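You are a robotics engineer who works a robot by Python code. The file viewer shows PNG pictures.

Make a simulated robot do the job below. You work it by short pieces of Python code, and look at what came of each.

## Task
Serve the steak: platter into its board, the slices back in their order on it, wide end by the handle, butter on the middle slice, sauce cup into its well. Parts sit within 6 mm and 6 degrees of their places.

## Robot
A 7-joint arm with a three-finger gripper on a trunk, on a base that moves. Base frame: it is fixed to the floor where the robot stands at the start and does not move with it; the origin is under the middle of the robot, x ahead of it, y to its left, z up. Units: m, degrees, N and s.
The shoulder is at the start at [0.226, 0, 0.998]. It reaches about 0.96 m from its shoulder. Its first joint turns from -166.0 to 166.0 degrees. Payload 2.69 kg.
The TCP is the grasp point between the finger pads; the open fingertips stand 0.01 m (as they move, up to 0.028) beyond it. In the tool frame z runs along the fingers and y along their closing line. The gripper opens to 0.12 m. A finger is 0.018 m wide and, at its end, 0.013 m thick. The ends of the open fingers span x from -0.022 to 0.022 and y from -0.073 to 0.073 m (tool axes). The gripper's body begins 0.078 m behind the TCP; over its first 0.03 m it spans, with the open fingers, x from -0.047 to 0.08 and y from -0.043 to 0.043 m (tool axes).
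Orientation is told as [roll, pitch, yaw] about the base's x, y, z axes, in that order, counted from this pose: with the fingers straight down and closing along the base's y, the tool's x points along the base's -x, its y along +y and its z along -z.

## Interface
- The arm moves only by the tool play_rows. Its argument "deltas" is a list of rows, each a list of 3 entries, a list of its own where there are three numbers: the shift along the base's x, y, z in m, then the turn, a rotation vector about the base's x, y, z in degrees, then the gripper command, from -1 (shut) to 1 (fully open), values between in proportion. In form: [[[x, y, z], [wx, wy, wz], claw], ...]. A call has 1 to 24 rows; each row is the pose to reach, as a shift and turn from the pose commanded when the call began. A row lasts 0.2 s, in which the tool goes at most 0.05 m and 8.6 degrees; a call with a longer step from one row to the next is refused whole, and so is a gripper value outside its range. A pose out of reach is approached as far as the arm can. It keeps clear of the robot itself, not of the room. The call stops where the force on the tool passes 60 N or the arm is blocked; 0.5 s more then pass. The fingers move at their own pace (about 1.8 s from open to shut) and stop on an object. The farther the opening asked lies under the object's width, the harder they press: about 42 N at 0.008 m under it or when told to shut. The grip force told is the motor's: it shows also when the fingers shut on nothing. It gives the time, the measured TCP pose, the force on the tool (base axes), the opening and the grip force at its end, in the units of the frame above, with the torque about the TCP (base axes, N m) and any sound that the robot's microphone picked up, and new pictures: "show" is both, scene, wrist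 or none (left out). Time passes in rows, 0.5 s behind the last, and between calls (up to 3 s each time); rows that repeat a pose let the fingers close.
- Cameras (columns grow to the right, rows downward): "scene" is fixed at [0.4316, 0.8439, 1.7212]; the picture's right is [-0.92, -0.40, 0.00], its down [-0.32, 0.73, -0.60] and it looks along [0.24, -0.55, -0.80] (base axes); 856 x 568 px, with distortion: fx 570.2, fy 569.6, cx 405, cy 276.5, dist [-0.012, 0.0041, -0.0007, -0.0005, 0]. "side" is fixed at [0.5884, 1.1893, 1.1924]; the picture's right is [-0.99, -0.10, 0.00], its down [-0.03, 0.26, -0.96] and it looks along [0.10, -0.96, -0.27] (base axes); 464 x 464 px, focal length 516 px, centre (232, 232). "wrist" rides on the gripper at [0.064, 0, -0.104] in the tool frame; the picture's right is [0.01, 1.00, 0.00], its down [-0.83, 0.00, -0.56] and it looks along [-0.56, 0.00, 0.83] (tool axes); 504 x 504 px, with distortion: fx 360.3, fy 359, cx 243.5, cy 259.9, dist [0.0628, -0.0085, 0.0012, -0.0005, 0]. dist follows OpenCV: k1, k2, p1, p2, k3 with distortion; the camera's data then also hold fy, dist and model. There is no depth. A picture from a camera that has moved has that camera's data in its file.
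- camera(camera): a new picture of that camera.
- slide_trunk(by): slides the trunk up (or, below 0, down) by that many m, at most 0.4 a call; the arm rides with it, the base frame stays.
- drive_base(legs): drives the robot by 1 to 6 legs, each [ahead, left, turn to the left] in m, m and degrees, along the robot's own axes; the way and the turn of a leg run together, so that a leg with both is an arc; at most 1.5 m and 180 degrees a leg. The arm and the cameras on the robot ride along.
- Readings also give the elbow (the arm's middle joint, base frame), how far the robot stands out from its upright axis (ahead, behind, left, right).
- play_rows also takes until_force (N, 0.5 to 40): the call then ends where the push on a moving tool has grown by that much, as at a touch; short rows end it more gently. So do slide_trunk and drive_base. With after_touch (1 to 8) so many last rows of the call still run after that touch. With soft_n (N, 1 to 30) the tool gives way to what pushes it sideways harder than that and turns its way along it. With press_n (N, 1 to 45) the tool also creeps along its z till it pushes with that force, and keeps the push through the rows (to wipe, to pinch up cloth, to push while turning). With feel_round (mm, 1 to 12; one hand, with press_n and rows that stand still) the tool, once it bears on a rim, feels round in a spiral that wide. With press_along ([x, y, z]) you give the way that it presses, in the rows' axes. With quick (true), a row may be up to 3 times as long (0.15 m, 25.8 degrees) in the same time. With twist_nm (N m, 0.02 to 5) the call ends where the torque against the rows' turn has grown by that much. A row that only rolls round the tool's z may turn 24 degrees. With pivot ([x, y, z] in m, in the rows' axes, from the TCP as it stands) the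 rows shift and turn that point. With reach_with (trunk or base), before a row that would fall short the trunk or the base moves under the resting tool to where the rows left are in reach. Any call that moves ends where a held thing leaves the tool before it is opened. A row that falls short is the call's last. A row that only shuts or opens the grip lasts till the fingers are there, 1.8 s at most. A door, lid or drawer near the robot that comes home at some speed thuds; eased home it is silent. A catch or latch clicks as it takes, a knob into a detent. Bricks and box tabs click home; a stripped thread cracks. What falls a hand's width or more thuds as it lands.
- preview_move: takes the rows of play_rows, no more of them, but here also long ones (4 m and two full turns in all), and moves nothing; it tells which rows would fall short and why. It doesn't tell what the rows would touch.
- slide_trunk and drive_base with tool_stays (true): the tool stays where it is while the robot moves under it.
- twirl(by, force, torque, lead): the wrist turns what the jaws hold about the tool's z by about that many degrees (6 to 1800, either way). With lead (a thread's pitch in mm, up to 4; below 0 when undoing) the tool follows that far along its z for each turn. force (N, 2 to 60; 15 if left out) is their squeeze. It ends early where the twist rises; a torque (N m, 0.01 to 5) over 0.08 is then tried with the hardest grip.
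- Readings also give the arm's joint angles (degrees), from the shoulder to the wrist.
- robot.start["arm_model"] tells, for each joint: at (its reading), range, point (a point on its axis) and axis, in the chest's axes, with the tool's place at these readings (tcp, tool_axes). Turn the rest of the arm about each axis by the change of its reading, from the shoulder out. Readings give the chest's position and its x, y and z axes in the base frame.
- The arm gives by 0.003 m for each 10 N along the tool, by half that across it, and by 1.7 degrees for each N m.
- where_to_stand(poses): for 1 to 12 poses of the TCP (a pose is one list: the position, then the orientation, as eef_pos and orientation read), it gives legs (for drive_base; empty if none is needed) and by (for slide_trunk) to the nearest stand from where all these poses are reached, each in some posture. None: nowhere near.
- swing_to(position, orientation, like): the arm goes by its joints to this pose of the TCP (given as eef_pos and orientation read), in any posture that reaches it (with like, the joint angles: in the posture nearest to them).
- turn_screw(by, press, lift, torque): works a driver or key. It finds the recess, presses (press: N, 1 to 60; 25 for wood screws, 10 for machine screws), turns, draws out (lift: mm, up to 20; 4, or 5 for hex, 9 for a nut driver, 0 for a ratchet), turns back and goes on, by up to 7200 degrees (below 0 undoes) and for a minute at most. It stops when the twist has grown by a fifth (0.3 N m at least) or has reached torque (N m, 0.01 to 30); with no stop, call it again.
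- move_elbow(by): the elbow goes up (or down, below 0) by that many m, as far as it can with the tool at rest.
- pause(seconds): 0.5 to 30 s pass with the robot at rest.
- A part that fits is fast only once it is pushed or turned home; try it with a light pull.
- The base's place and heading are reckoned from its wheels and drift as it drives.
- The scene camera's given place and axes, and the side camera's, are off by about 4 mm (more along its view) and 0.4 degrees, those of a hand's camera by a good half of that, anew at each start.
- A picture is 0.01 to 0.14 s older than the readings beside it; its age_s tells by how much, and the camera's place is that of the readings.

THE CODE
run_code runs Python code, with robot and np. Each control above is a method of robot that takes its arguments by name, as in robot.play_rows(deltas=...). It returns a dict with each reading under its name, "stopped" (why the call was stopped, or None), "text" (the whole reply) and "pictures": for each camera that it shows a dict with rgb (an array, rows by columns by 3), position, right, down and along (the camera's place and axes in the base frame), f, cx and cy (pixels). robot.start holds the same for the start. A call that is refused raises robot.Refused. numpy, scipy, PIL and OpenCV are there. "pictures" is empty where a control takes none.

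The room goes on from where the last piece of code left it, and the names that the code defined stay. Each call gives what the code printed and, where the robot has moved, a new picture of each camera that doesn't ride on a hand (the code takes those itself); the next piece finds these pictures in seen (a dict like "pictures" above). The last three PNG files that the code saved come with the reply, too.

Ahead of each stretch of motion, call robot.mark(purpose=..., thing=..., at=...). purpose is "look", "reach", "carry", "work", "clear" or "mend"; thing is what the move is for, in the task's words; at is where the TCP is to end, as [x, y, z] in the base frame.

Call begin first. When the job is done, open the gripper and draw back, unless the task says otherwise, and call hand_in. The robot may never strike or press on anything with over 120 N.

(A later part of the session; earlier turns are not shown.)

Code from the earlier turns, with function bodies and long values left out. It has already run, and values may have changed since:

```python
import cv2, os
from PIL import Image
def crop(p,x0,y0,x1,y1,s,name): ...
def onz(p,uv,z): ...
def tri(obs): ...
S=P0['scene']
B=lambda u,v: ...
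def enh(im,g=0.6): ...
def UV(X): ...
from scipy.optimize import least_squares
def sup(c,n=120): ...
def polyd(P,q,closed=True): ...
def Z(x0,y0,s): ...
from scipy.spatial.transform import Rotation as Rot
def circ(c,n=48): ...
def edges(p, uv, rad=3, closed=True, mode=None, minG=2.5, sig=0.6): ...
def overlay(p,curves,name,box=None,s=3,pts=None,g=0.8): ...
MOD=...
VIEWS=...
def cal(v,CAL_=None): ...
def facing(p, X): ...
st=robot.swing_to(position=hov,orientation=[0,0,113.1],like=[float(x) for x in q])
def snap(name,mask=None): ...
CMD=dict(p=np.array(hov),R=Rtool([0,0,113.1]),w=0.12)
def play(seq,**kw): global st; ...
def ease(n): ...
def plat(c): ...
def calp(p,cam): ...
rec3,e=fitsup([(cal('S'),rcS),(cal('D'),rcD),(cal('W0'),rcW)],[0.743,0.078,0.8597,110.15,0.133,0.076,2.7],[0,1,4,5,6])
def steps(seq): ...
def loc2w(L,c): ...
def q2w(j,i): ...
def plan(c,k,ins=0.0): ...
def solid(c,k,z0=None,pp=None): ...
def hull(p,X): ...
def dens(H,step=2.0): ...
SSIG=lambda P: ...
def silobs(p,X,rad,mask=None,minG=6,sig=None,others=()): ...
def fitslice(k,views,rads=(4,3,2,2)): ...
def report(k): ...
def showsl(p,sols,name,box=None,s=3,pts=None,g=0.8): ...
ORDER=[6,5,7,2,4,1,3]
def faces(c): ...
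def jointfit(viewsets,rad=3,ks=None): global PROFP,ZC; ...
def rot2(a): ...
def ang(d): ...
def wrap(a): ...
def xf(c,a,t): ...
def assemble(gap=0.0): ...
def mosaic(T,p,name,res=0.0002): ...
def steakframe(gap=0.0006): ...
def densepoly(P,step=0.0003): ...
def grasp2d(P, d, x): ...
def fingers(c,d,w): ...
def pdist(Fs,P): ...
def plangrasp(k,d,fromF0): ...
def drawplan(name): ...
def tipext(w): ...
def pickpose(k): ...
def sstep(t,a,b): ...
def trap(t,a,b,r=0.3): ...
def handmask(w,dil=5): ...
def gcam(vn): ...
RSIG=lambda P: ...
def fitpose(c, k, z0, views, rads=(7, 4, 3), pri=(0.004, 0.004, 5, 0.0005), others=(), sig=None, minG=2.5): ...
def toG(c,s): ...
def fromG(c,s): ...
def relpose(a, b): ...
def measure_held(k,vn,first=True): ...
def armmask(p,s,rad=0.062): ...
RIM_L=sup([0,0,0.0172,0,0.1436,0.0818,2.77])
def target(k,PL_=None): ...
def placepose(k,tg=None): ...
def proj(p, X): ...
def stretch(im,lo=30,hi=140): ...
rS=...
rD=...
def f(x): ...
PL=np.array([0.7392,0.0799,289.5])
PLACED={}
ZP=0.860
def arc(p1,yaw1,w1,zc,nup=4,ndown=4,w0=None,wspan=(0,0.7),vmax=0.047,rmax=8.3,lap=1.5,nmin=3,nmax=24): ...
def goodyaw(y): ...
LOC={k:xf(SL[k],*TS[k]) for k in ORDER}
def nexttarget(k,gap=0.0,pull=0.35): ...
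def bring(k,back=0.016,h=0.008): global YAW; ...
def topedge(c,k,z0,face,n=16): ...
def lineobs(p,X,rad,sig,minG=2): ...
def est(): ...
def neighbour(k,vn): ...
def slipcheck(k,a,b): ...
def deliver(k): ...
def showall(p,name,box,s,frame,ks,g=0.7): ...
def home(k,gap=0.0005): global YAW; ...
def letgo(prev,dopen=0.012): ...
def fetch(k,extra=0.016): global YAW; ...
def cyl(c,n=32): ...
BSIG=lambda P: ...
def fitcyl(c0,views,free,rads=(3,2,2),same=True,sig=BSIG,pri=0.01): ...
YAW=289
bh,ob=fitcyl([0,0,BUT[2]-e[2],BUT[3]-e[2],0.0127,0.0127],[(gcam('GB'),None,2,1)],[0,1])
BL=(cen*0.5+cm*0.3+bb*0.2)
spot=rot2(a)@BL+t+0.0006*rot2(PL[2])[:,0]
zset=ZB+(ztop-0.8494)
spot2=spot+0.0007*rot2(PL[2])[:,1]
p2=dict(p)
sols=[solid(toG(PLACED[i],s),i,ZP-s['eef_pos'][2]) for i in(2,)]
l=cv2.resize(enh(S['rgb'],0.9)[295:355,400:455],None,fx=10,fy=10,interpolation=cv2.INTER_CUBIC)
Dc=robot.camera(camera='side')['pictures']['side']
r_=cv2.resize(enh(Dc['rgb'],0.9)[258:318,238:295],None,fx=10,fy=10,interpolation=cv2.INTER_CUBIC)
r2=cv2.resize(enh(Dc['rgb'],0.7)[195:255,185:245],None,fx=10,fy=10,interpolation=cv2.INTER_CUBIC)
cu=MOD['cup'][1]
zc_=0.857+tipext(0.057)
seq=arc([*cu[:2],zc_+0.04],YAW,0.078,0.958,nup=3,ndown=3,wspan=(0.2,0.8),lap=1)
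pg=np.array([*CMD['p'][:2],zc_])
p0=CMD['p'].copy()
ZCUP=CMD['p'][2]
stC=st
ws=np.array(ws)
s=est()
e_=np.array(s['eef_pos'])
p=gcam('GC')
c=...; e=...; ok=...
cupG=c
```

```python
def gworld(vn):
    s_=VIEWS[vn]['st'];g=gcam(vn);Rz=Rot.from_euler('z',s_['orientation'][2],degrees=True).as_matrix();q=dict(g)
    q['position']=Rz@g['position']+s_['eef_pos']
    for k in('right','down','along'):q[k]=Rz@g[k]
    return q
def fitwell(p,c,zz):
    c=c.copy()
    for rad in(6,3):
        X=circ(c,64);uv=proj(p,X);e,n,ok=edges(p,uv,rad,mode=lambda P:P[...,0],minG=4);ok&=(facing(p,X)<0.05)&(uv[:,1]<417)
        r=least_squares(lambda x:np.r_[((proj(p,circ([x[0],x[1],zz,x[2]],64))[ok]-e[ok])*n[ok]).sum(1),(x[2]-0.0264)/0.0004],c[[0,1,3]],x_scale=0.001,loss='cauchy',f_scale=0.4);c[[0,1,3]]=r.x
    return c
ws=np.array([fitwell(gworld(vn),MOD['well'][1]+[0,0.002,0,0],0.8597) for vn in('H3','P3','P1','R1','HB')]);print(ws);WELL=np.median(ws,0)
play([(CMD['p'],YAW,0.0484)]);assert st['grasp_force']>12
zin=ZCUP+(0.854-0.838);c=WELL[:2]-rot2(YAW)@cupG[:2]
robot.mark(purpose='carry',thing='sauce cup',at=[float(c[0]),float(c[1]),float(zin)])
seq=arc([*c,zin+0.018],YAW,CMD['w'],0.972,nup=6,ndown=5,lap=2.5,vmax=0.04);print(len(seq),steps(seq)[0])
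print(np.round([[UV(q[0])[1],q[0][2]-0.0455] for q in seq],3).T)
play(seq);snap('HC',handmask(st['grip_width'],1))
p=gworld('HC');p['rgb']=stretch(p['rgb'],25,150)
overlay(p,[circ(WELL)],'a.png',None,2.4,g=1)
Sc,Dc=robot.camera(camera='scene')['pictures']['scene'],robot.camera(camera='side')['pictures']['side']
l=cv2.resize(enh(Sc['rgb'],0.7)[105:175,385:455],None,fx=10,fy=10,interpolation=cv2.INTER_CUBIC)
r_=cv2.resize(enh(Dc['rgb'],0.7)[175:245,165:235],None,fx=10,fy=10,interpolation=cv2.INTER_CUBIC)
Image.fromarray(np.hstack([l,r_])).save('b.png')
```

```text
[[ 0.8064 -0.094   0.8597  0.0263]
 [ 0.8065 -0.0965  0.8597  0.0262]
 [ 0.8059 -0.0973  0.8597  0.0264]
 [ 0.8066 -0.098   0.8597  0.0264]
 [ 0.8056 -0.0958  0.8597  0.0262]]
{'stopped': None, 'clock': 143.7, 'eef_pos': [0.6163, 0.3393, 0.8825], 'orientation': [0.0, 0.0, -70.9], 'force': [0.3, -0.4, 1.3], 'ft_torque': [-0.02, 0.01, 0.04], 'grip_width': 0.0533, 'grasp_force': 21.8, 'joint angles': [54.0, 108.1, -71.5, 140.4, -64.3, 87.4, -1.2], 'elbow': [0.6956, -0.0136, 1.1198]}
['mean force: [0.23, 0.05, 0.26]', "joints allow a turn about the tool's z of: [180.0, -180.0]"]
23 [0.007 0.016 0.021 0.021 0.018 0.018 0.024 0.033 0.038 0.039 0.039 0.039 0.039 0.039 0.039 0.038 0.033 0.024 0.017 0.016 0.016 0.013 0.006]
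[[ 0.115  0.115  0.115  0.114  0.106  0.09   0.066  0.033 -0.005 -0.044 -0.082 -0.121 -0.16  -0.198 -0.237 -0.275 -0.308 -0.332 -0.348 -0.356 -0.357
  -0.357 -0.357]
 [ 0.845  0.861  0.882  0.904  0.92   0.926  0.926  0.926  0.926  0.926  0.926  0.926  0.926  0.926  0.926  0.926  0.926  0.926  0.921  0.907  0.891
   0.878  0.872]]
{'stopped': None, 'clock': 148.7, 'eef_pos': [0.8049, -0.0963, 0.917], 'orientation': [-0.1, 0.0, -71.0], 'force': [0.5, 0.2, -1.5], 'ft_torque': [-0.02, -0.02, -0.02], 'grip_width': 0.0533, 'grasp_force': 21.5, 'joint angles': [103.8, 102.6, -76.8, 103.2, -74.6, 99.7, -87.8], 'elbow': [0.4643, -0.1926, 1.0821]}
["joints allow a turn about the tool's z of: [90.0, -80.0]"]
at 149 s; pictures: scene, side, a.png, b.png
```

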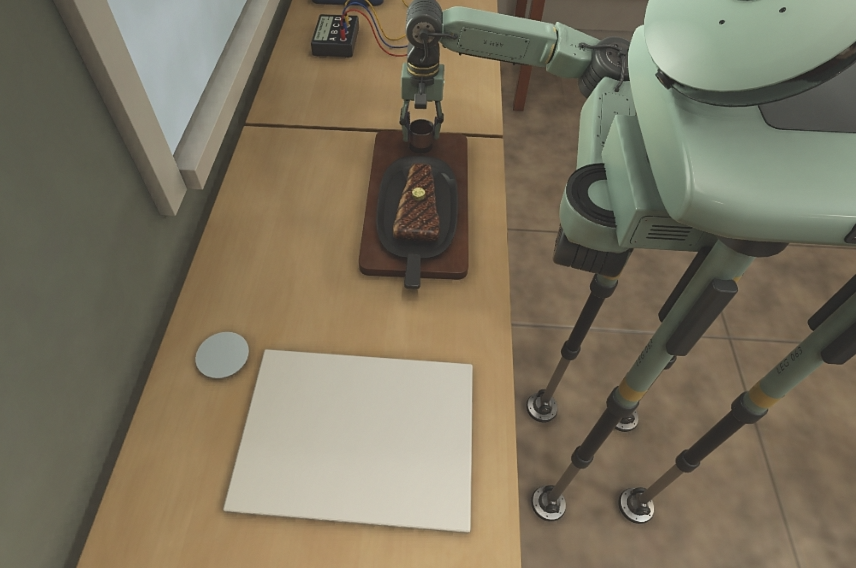

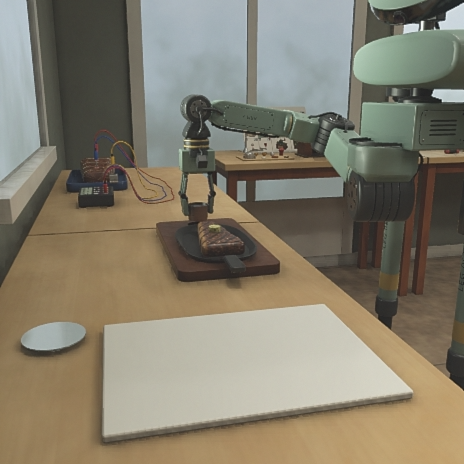

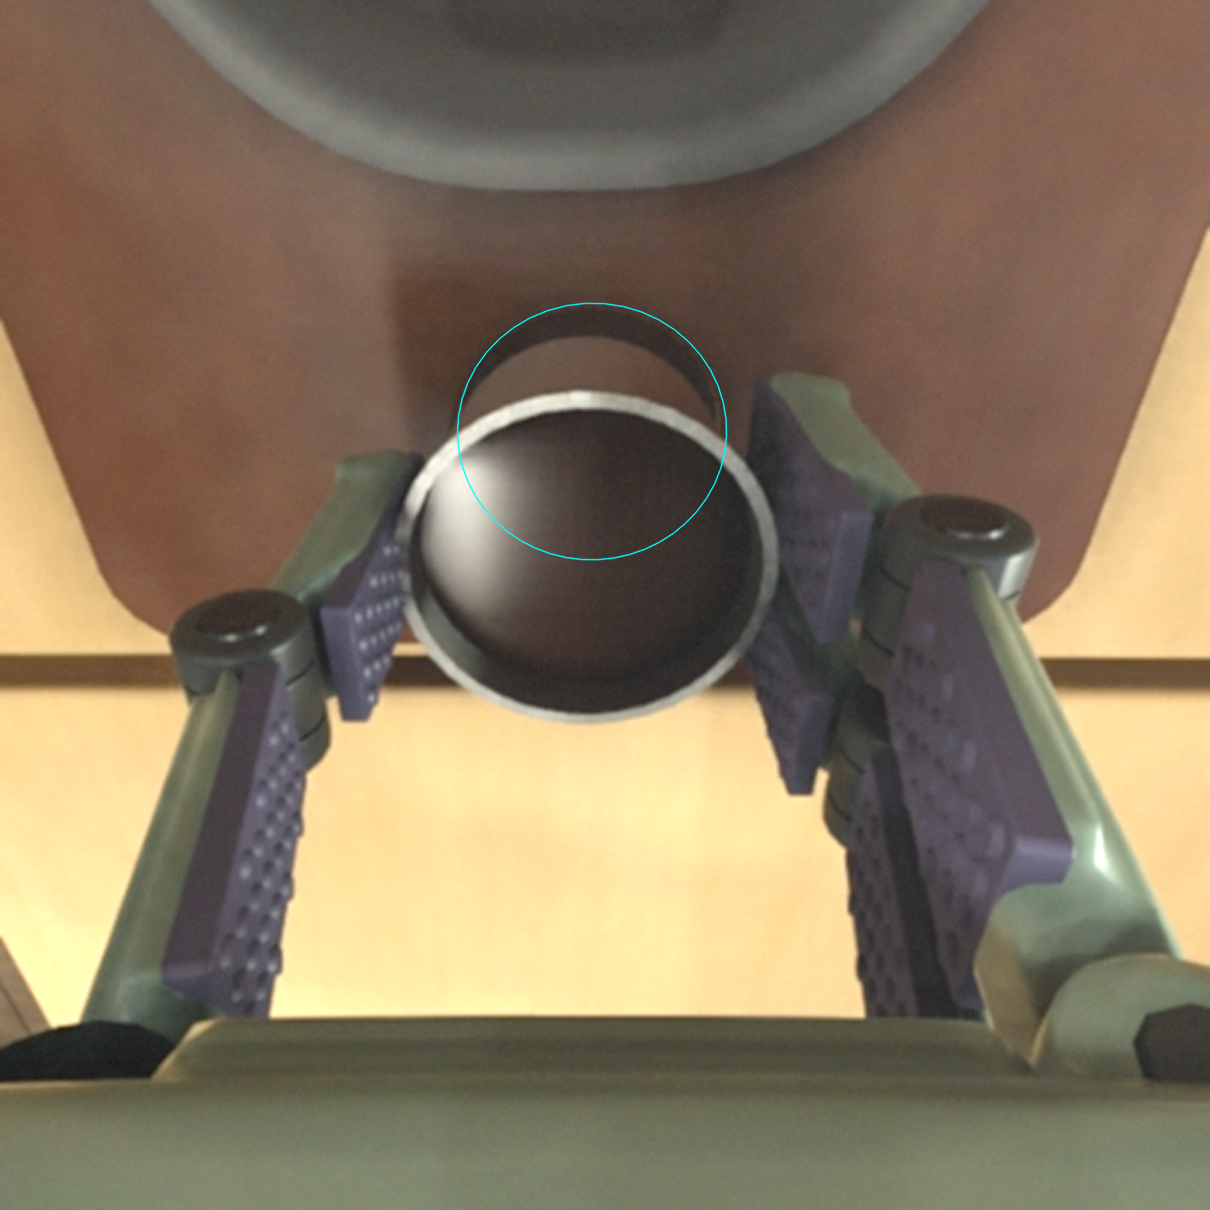

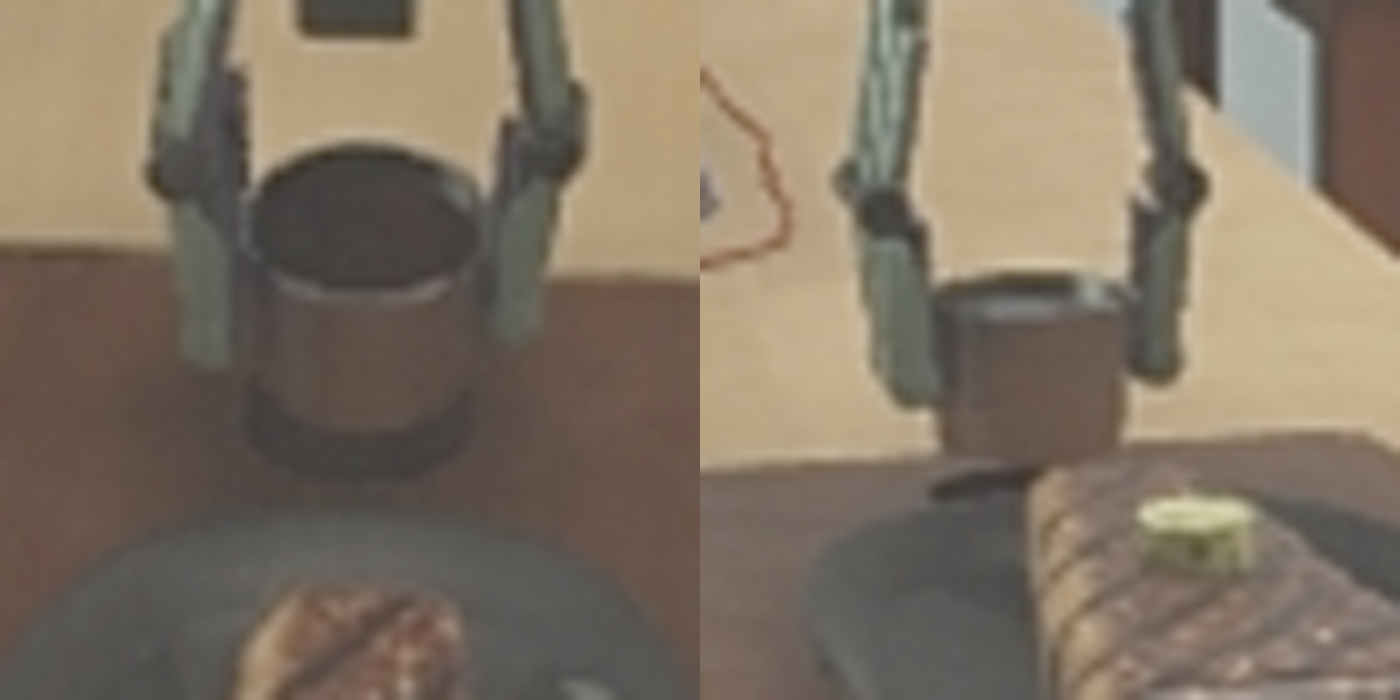

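```python
p=gcam('HC');s=est();zz=0.8597-s['eef_pos'][2];c=np.array([0.0007,0.0008,zz,0.0263])
for rad in(4,2):
    X=circ(c,96);uv=proj(p,X);e,n,ok=edges(p,uv,rad,mode=lambda P:P[...,0],minG=2);ok&=(X[:,0]-c[0]<-0.007)
    r=least_squares(lambda x:np.r_[((proj(p,circ([x[0],x[1],zz,x[2]],96))[ok]-e[ok])*n[ok]).sum(1),(x[2]-0.0263)/0.0002],c[[0,1,3]],x_scale=0.001,loss='cauchy',f_scale=0.4);c[[0,1,3]]=r.x
print('well in the hand frame',c,ok.sum());cw=c.copy()
c=cupG.copy()
for rad in(4,3):
    X=circ(c,64);uv=proj(p,X);e2,n,ok2=edges(p,uv,rad,mode=lambda P:P[...,2],minG=6)
    r=least_squares(lambda x:np.r_[((proj(p,circ(x,64))[ok2]-e2[ok2])*n[ok2]).sum(1),(x[3]-0.0256)/0.0001],c,x_scale=0.001,loss='cauchy',f_scale=0.4);c=r.x
print('cup in the hand',c,'before',cupG)
for nm,q in(('GC',VIEWS['GC']['p']),('HC',VIEWS['HC']['p'])): print(nm,np.round(q['rgb'][130:150,243:247,0].mean(1)))
d=rot2(YAW)@(cw[:2]-c[:2]);print(d);assert np.linalg.norm(d)<0.003
p0=CMD['p'].copy();pg=np.r_[p0[:2]+d,zin-0.0005]
play([(np.r_[p0[:2]+d*u,p0[2]+(pg[2]-p0[2])*v],YAW,CMD['w']) for u,v in((.7,.2),(1,.45),(1,.65),(1,.8),(1,.92),(1,1))],until_force=4)
snap('PC');crop(stretch(VIEWS['PC']['p']['rgb'],25,150),100,80,400,340,3.5,'a.png');print(zin,stC['eef_pos'])
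```

```text
well in the hand frame [ 0.0018  0.0006 -0.0578  0.0263] 30
cup in the hand [ 0.0003  0.     -0.0043  0.0256] before [ 0.0003  0.0001 -0.0042  0.0256]
GC [103. 102. 101. 102. 100.  98.  96.  94.  92.  90.  84.  82.  83.  88.  92.  95.  98. 100. 102. 103.]
HC [44. 44. 44. 43. 44. 44. 44. 44. 43. 47. 57. 64. 65. 66. 66. 67. 66. 67. 66. 67.]
[ 0.001  -0.0012]
{'stopped': None, 'clock': 150.2, 'eef_pos': [0.8066, -0.0958, 0.8989], 'orientation': [0.0, -0.2, -70.9], 'force': [0.4, 0.9, -0.4], 'ft_torque': [-0.01, 0.02, 0.05], 'grip_width': 0.0533, 'grasp_force': 21.5, 'joint angles': [103.9, 101.3, -78.4, 103.9, -76.2, 98.4, -87.8], 'elbow': [0.4675, -0.1944, 1.075]}
["joints allow a turn about the tool's z of: [110.0, -80.0]"]
0.8999751324272912 [0.6162, 0.3393, 0.8824]
at 150 s; pictures: scene, side, a.png
```

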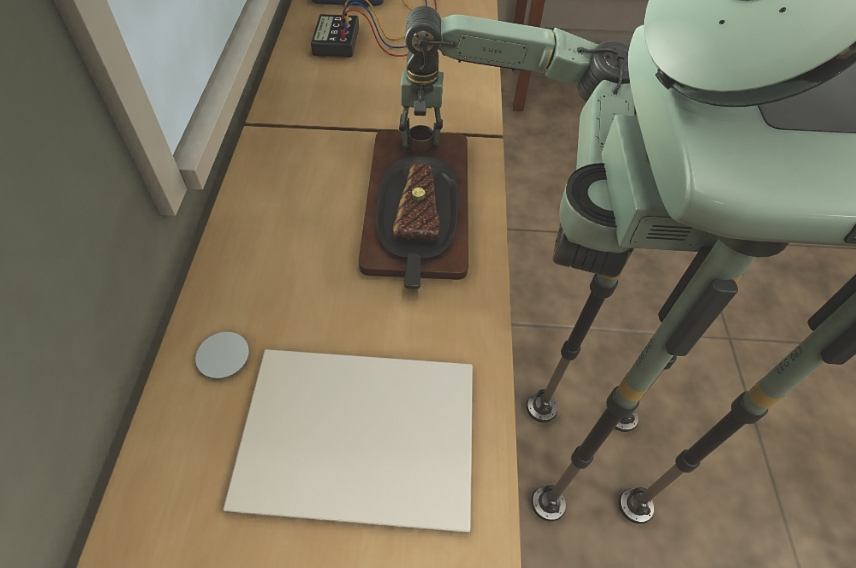

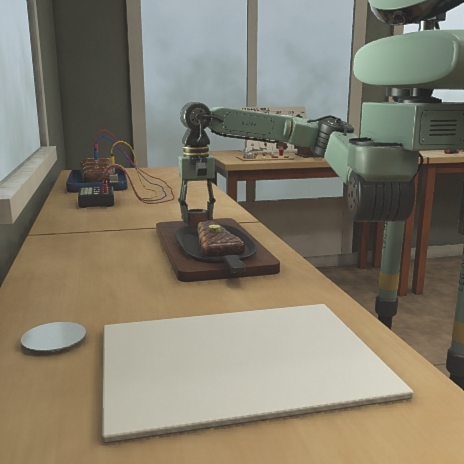

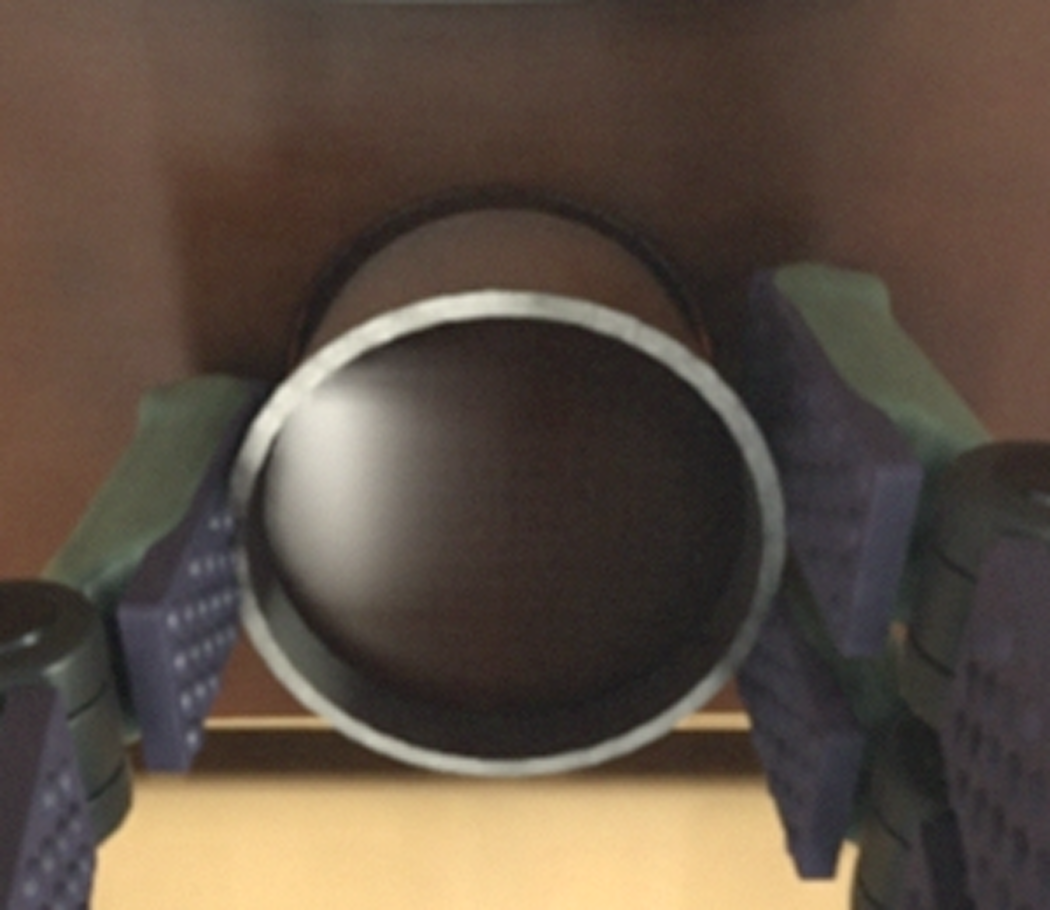

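```python
p0=CMD['p']-[0,0,0.0012]
robot.mark(purpose='clear',thing='sauce cup',at=[float(x) for x in p0+[0,0,0.13]])
play([(p0,YAW,CMD['w']),(p0,YAW,0.072)]);snap('RC')
play([(p0+[0,0,0.13*u],YAW,0.072+0.048*max(0,(i-0.5))/4.5) for i,u in enumerate(ease(6))]);snap('END',handmask(st['grip_width']))
Se,De=calp(robot.camera(camera='scene')['pictures']['scene'],'S'),calp(robot.camera(camera='side')['pictures']['side'],'D')
crop(stretch(Se['rgb'],25,190),350,115,480,300,6.5,'a.png');crop(stretch(De['rgb'],25,190),150,195,290,290,9,'b.png');crop(enh(VIEWS['END']['p']['rgb']),0,0,504,420,2,'c.png')
```

```text
{'stopped': None, 'clock': 151.1, 'eef_pos': [0.8069, -0.0971, 0.8974], 'orientation': [0.0, -0.1, -70.9], 'force': [0.6, -0.7, -1.3], 'ft_torque': [0.01, -0.01, 0.03], 'grip_width': 0.072, 'grasp_force': 0.0, 'joint angles': [103.9, 101.2, -78.5, 103.9, -76.2, 98.4, -87.8], 'elbow': [0.4675, -0.1944, 1.075]}
["joints allow a turn about the tool's z of: [110.0, -80.0]"]
{'stopped': None, 'clock': 152.8, 'eef_pos': [0.8066, -0.0981, 1.0297], 'orientation': [0.1, 0.0, -70.8], 'force': [-0.2, -1.1, 0.3], 'ft_torque': [-0.02, -0.01, -0.01], 'grip_width': 0.12, 'grasp_force': 0.1, 'joint angles': [101.5, 111.3, -69.4, 92.6, -66.6, 108.0, -91.1], 'elbow': [0.4732, -0.1715, 1.1411]}
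["joints allow a turn about the tool's z of: [0.0, -80.0]"]
at 153 s; pictures: scene, side, a.png, b.png, c.png
```

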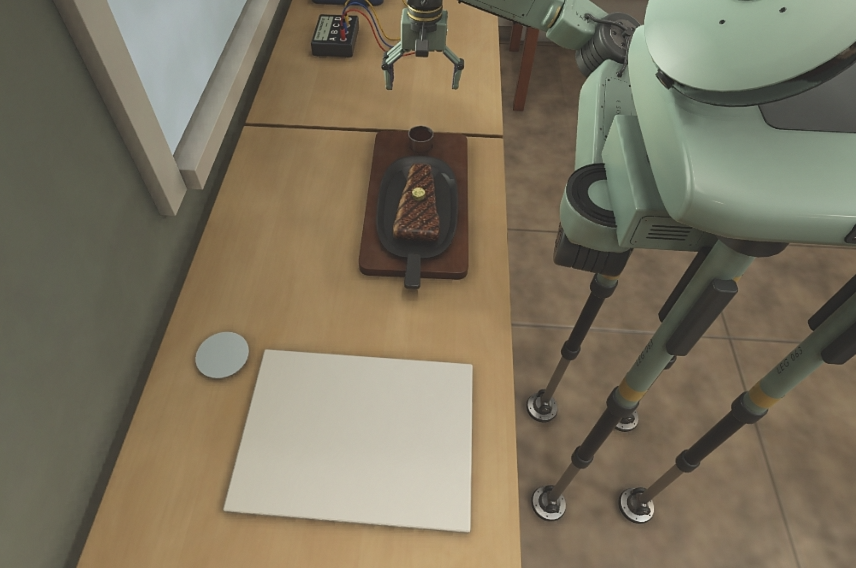

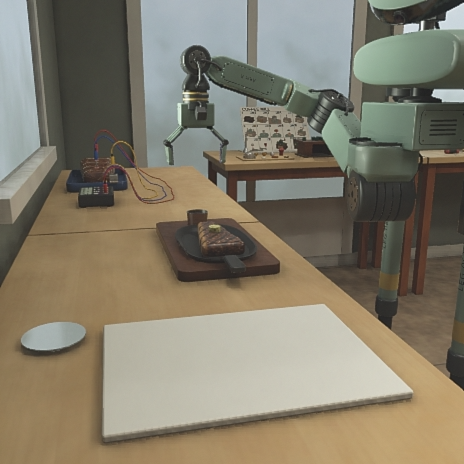

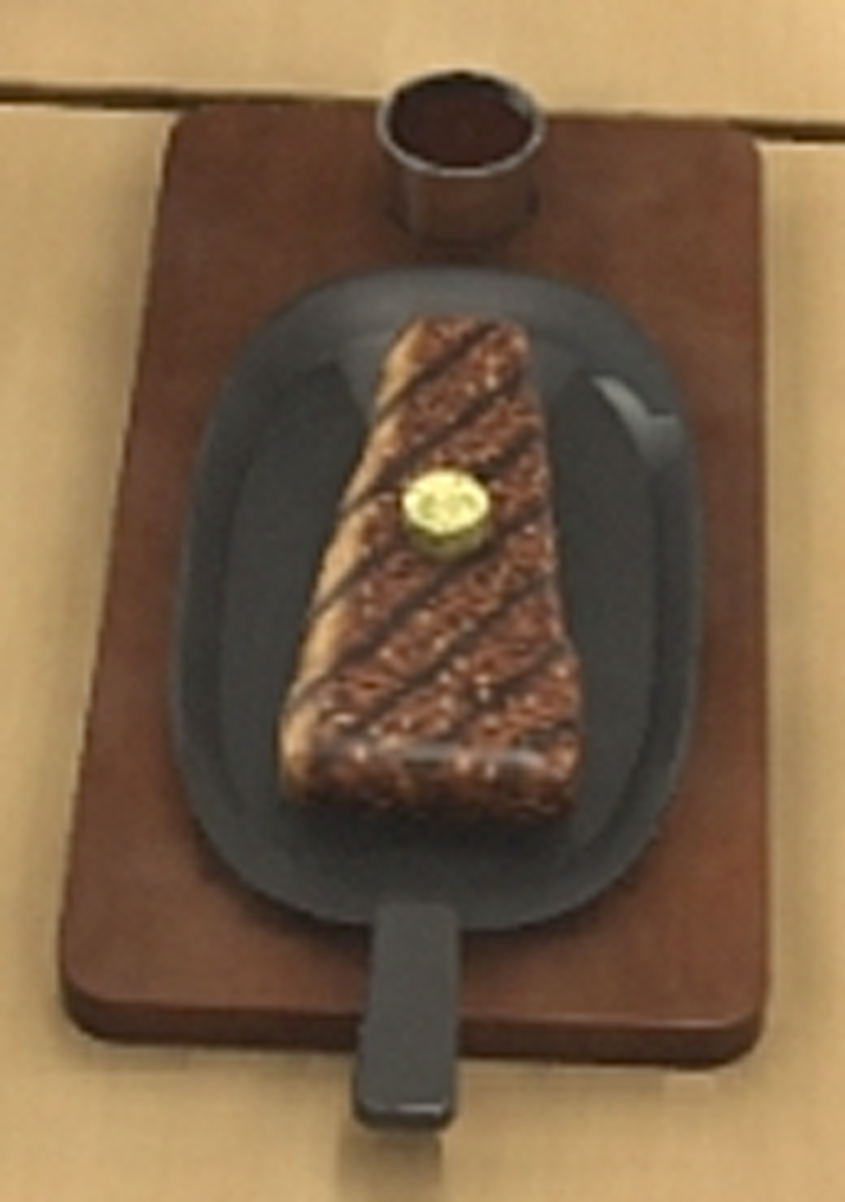

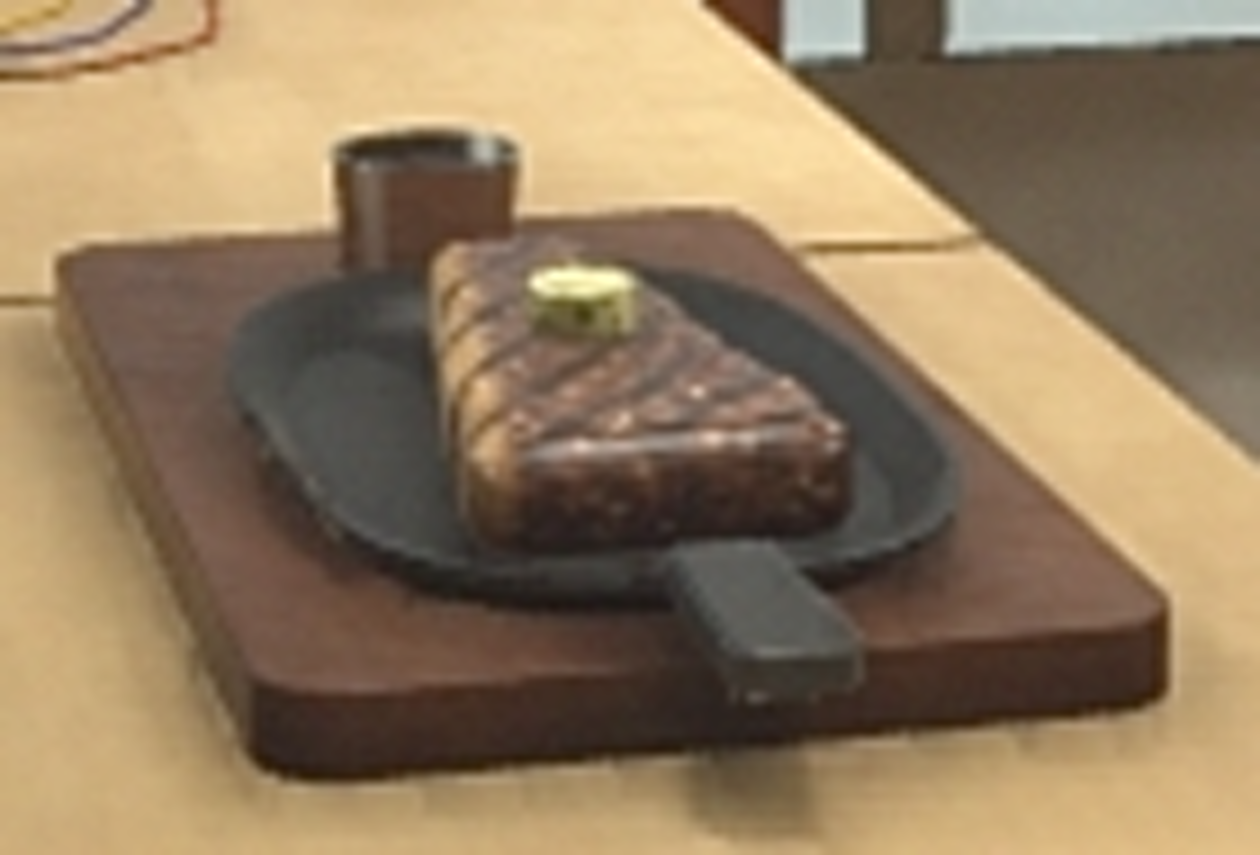

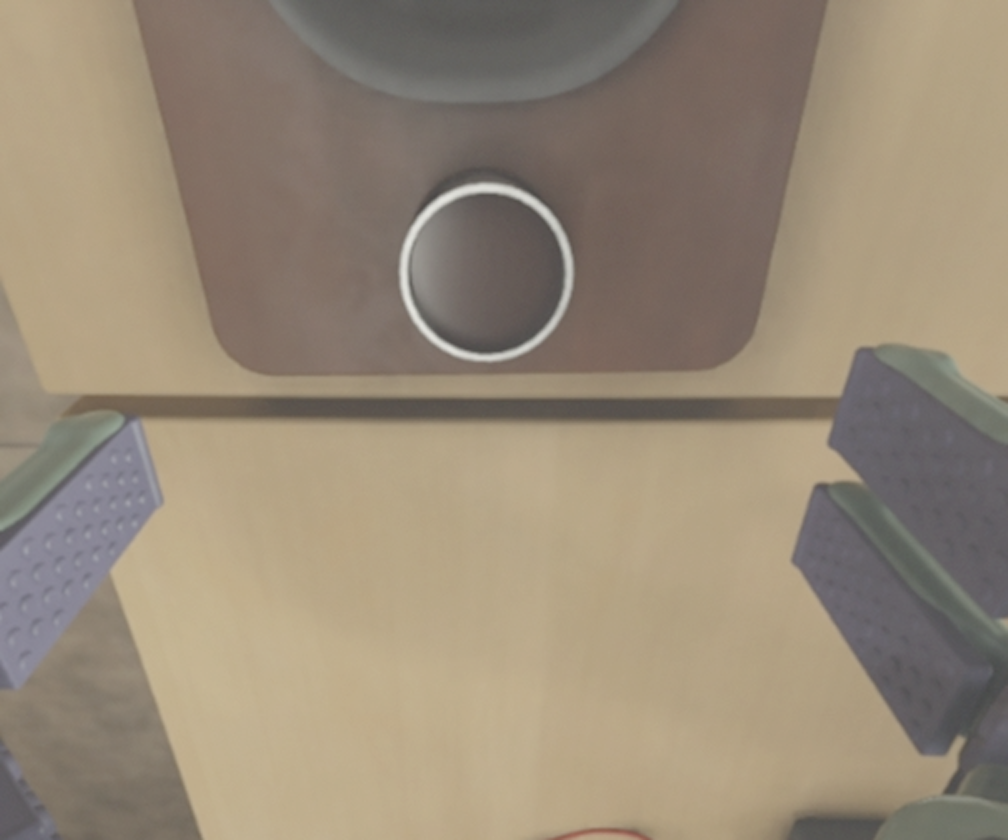

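```python
ze=Z(350,115,6.5);zf=Z(150,195,9)
rS2=np.vstack([rS,ze([(400,267),(470,266),(540,275),(330,283)])])
def f(x):
    Xr=loc2w(sup([0,0,0.0172,0,.1442,.0821,2.77],200),x)
    return np.concatenate([polyd(proj(Se,Xr),rS2),polyd(proj(De,Xr),rD)])
r=least_squares(f,[0.7403,0.0807,0.854,290,0,0],x_scale=[.001]*3+[1]*3,loss='soft_l1',f_scale=0.5);pf=r.x
print('platter',pf,'off the recess mm',(pf[:2]-rec3[:2])@rot2(290.15)*1000)
def steakX(x): return np.vstack([solid(xf(LOC[k],x[2],x[:2]),k,x[3]) for k in ORDER])
sS=ze([(420,318),(470,317),(520,322),(385,360),(360,450),(325,560),(295,660),(281,740),(283,790),(350,808),(450,818),(550,822),(580,780),(582,700),(562,600),(550,470),(532,370)])
sD=zf([(450,242),(540,237),(430,275),(437,380),(462,500),(500,550),(620,548),(820,532),(852,480),(845,420),(780,375),(680,310)])
r=least_squares(lambda x:np.r_[polyd(hull(Se,steakX(x)),sS),polyd(hull(De,steakX(x)),sD)],[*pf[:2],pf[3],0.86],x_scale=[.001,.001,1,.001],loss='soft_l1',f_scale=0.5);sf=r.x
print('steak',sf,'off the platter centre mm',(sf[:2]-pf[:2])@rot2(pf[3])*1000,'deg',sf[2]-pf[3],np.round(r.fun,1))
bt,e=tri([(Se,ze([(446,502)])[0]),(De,zf([(581,281)])[0])]);print('butter top',bt,e,'in the steak',(bt[:2]-sf[:2])@rot2(sf[2])*1000,'aim',BL*1000)
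ct,e=tri([(Se,ze([(461,122)])[0]),(De,zf([(426,150)])[0])]);print('cup rim',ct,e,'well',onz(cal('S'),[B(724,103)],0.8597),'rim when seated',0.879+0.016)
cPl=pf
im=showall(Se,None,(365,145,475,275),7,(sf[2],sf[:2]),ORDER);im2=showall(De,None,(165,170,275,300),7,(sf[2],sf[:2]),ORDER);Image.fromarray(np.hstack([im,im2])).save('a.png')
d=np.abs(Se['rgb'].astype(int)-S['rgb']).max(2);Image.fromarray(np.clip(d*4,0,255).astype(np.uint8)).save('b.png')
```

```text
platter [  0.7401   0.0816   0.8544 289.8697   0.1872  -0.0614] off the recess mm [ 0.4972 -1.2135]
steak [  0.7402   0.077  289.5731   0.8616] off the platter centre mm [ 4.3872 -1.4283] deg -0.2966043122769406 [-1.2 -1.   0.4  0.1 -0.4 -0.2  0.2  0.2  0.2 -0.7 -0.  -0.1  0.3  0.6 -0.5  0.1  0.   0.1 -0.4  0.2  0.1  0.1 -0.2 -0.3 -0.3 -0.1  0.6 -0.2 -0.4]
butter top [0.7393 0.0809 0.903 ] [array([-0.3, -0.1]), array([0.3, 0.1])] in the steak [-3.9817  0.432 ] aim [-3.2003 -1.0844]
cup rim [ 0.8075 -0.096   0.894 ] [array([-0.1, -0.1]), array([0.1, 0. ])] well [[ 0.8064 -0.0967  0.8597]] rim when seated 0.895
at 153 s; pictures: a.png, b.png
```

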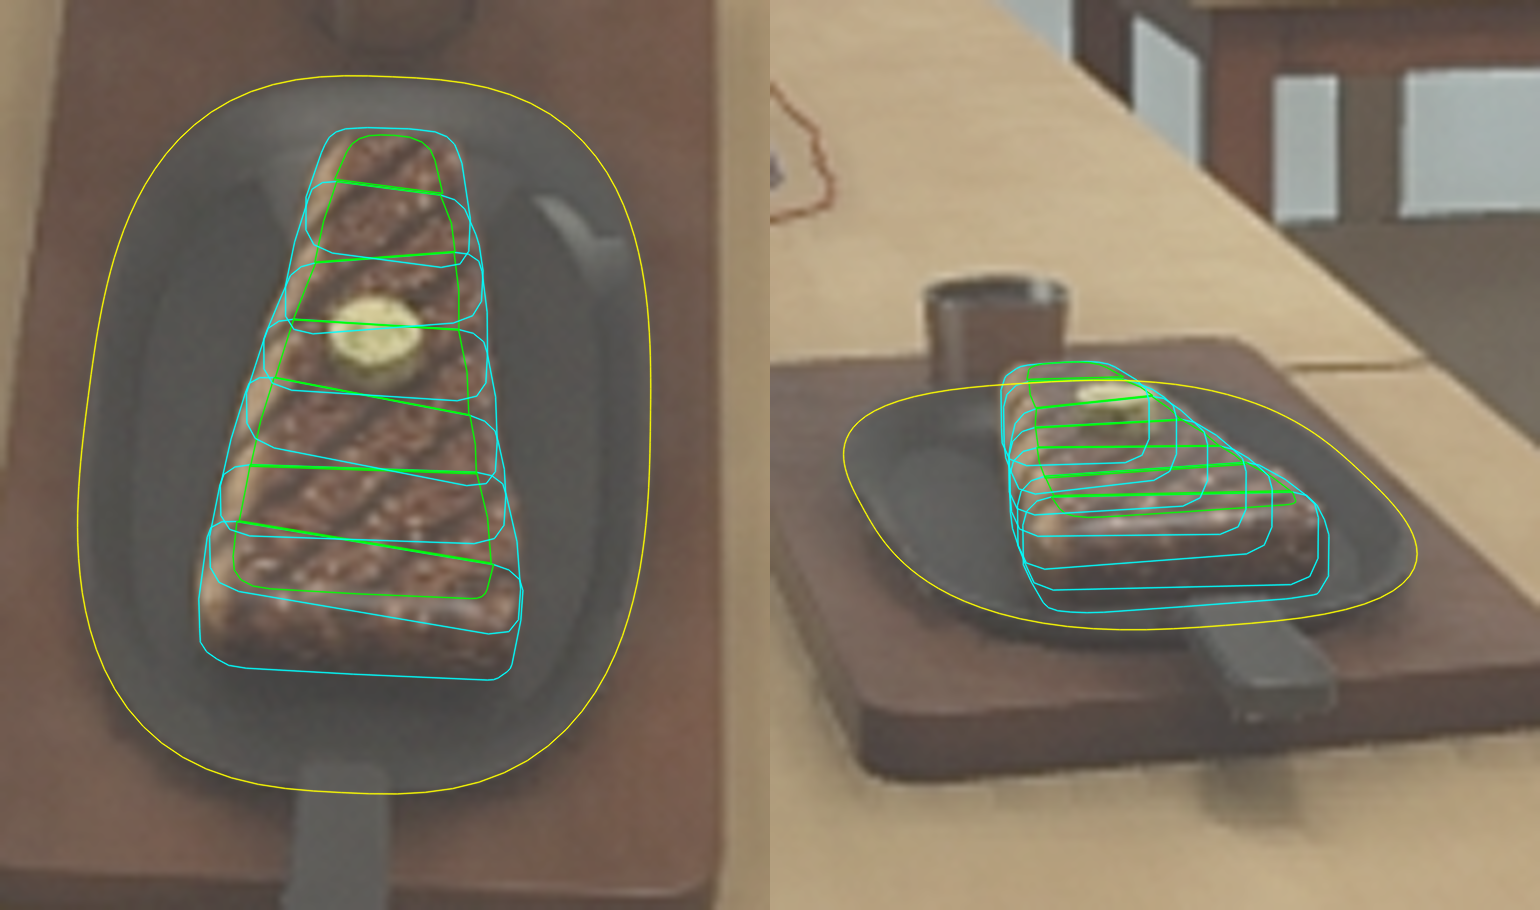

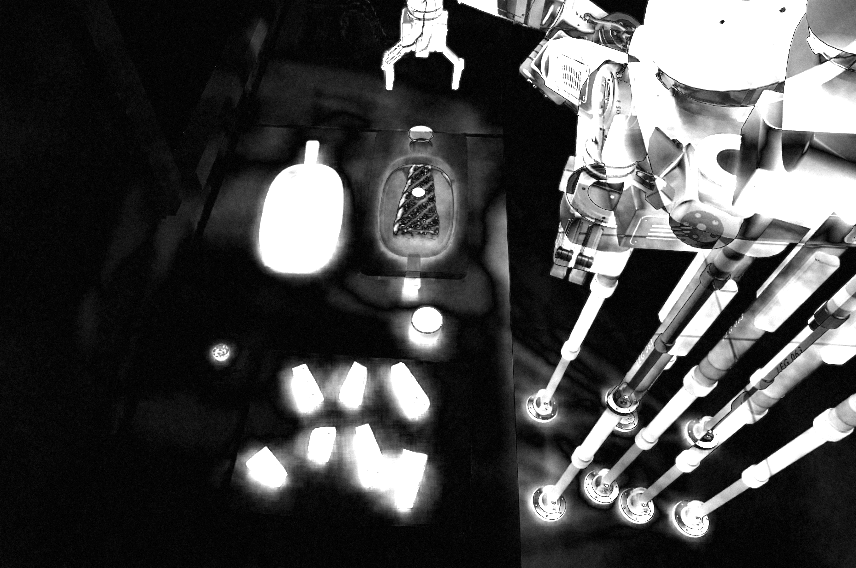

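```python
p=gworld('R6');q=dict(p);q['rgb']=stretch(p['rgb'],25,120)
im=showall(q,None,(0,0,504,420),2.5,(sf[2],sf[:2]),ORDER,1)
uv=(proj(p,plat(pf)[len(RIM_L):])+.5)*2.5-.5;cv2.polylines(im,[np.round(uv*16).astype(np.int32)],True,(255,255,0),1,cv2.LINE_AA,4)
Image.fromarray(im).save('a.png');crop(q['rgb'],0,0,504,420,2.5,'b.png')
```

```text
at 153 s; pictures: a.png, b.png
```

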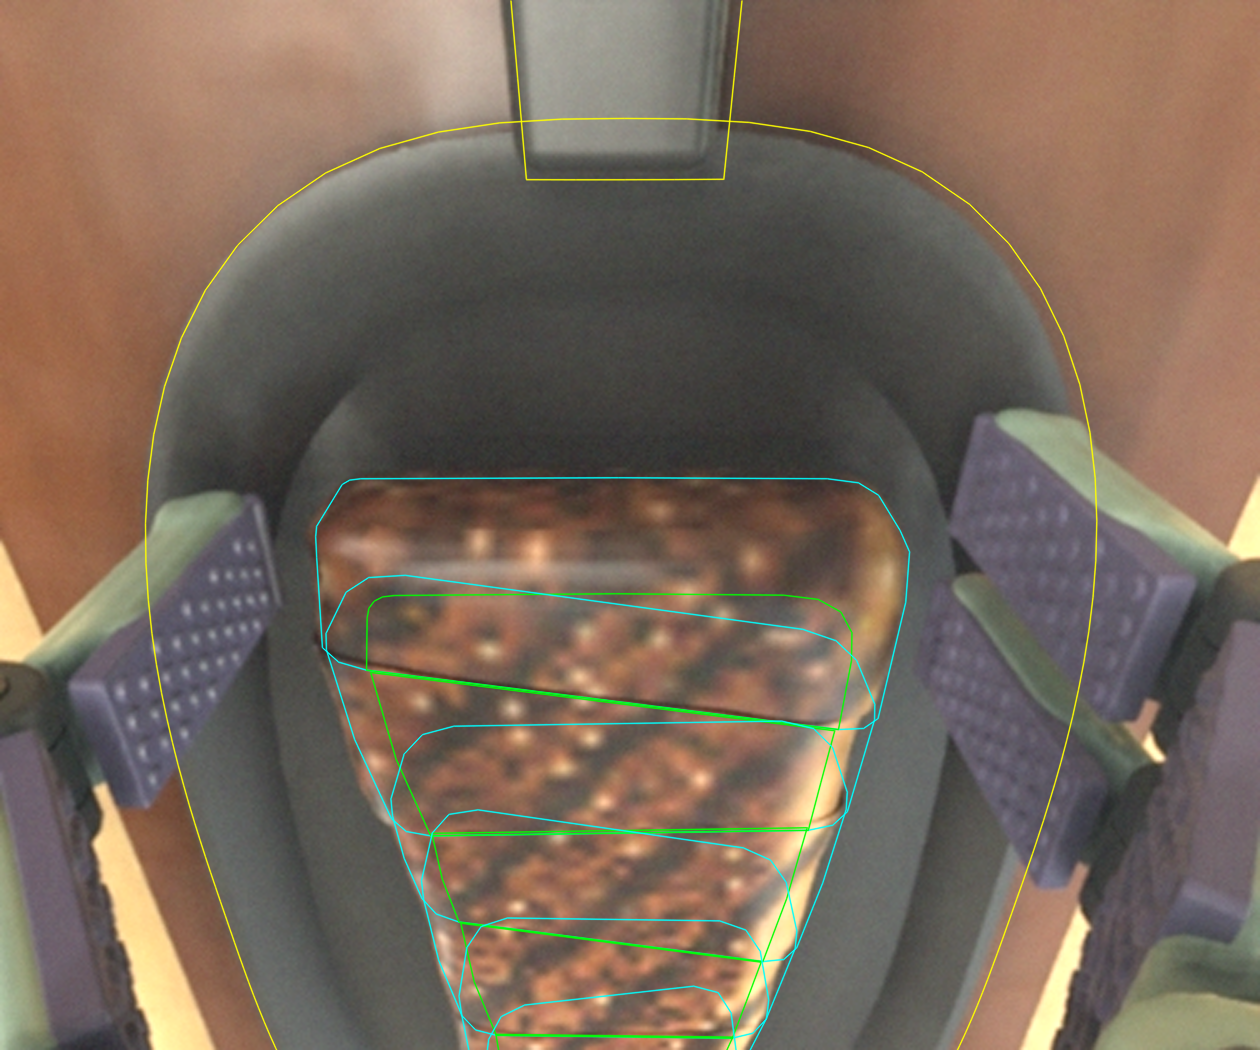

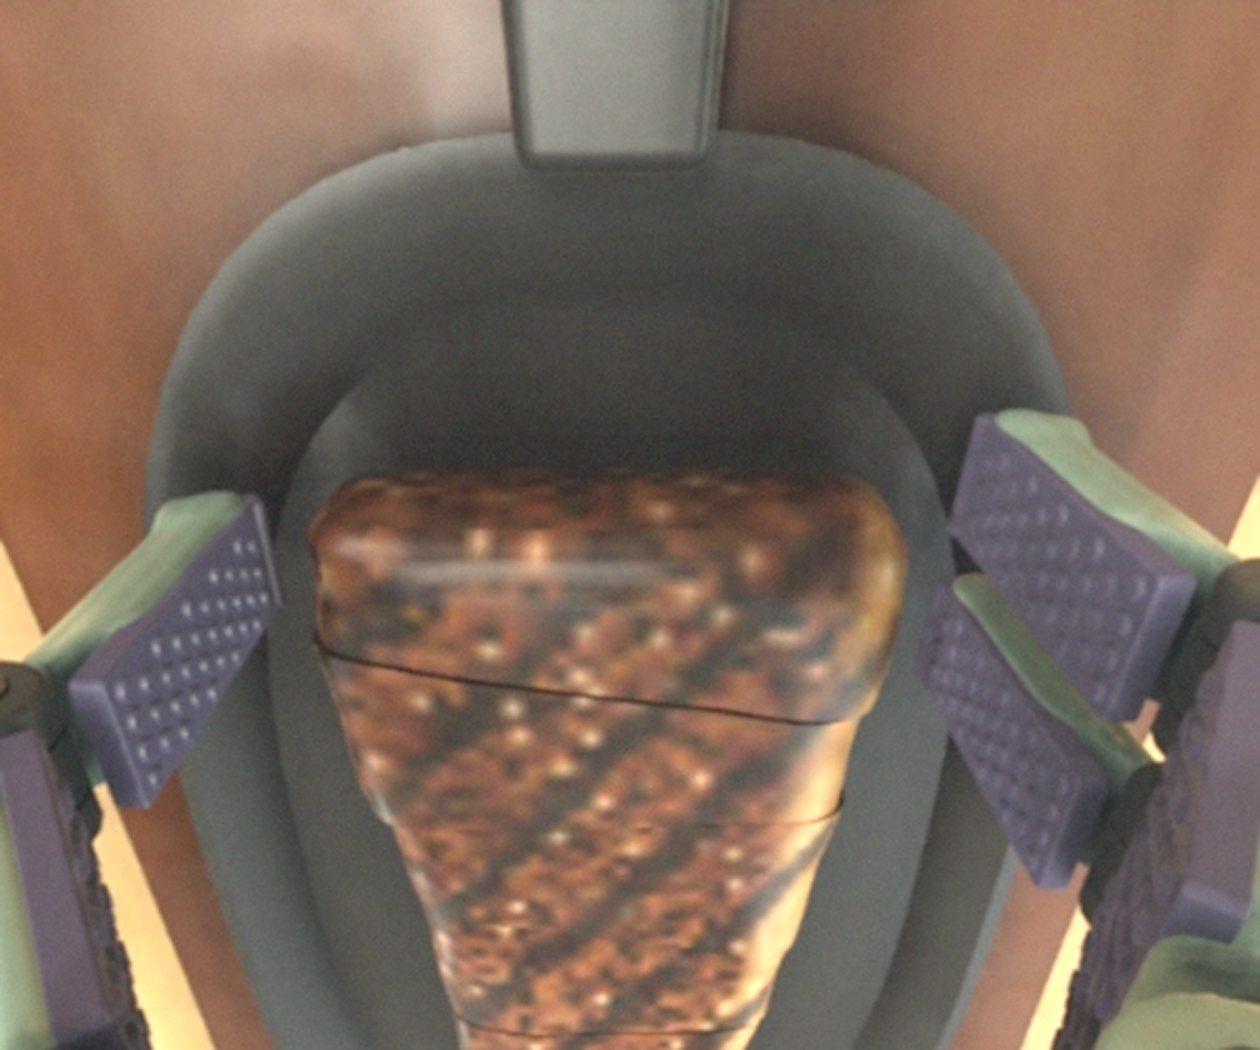

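Request:
hand_in()

```text
Handed in.
```

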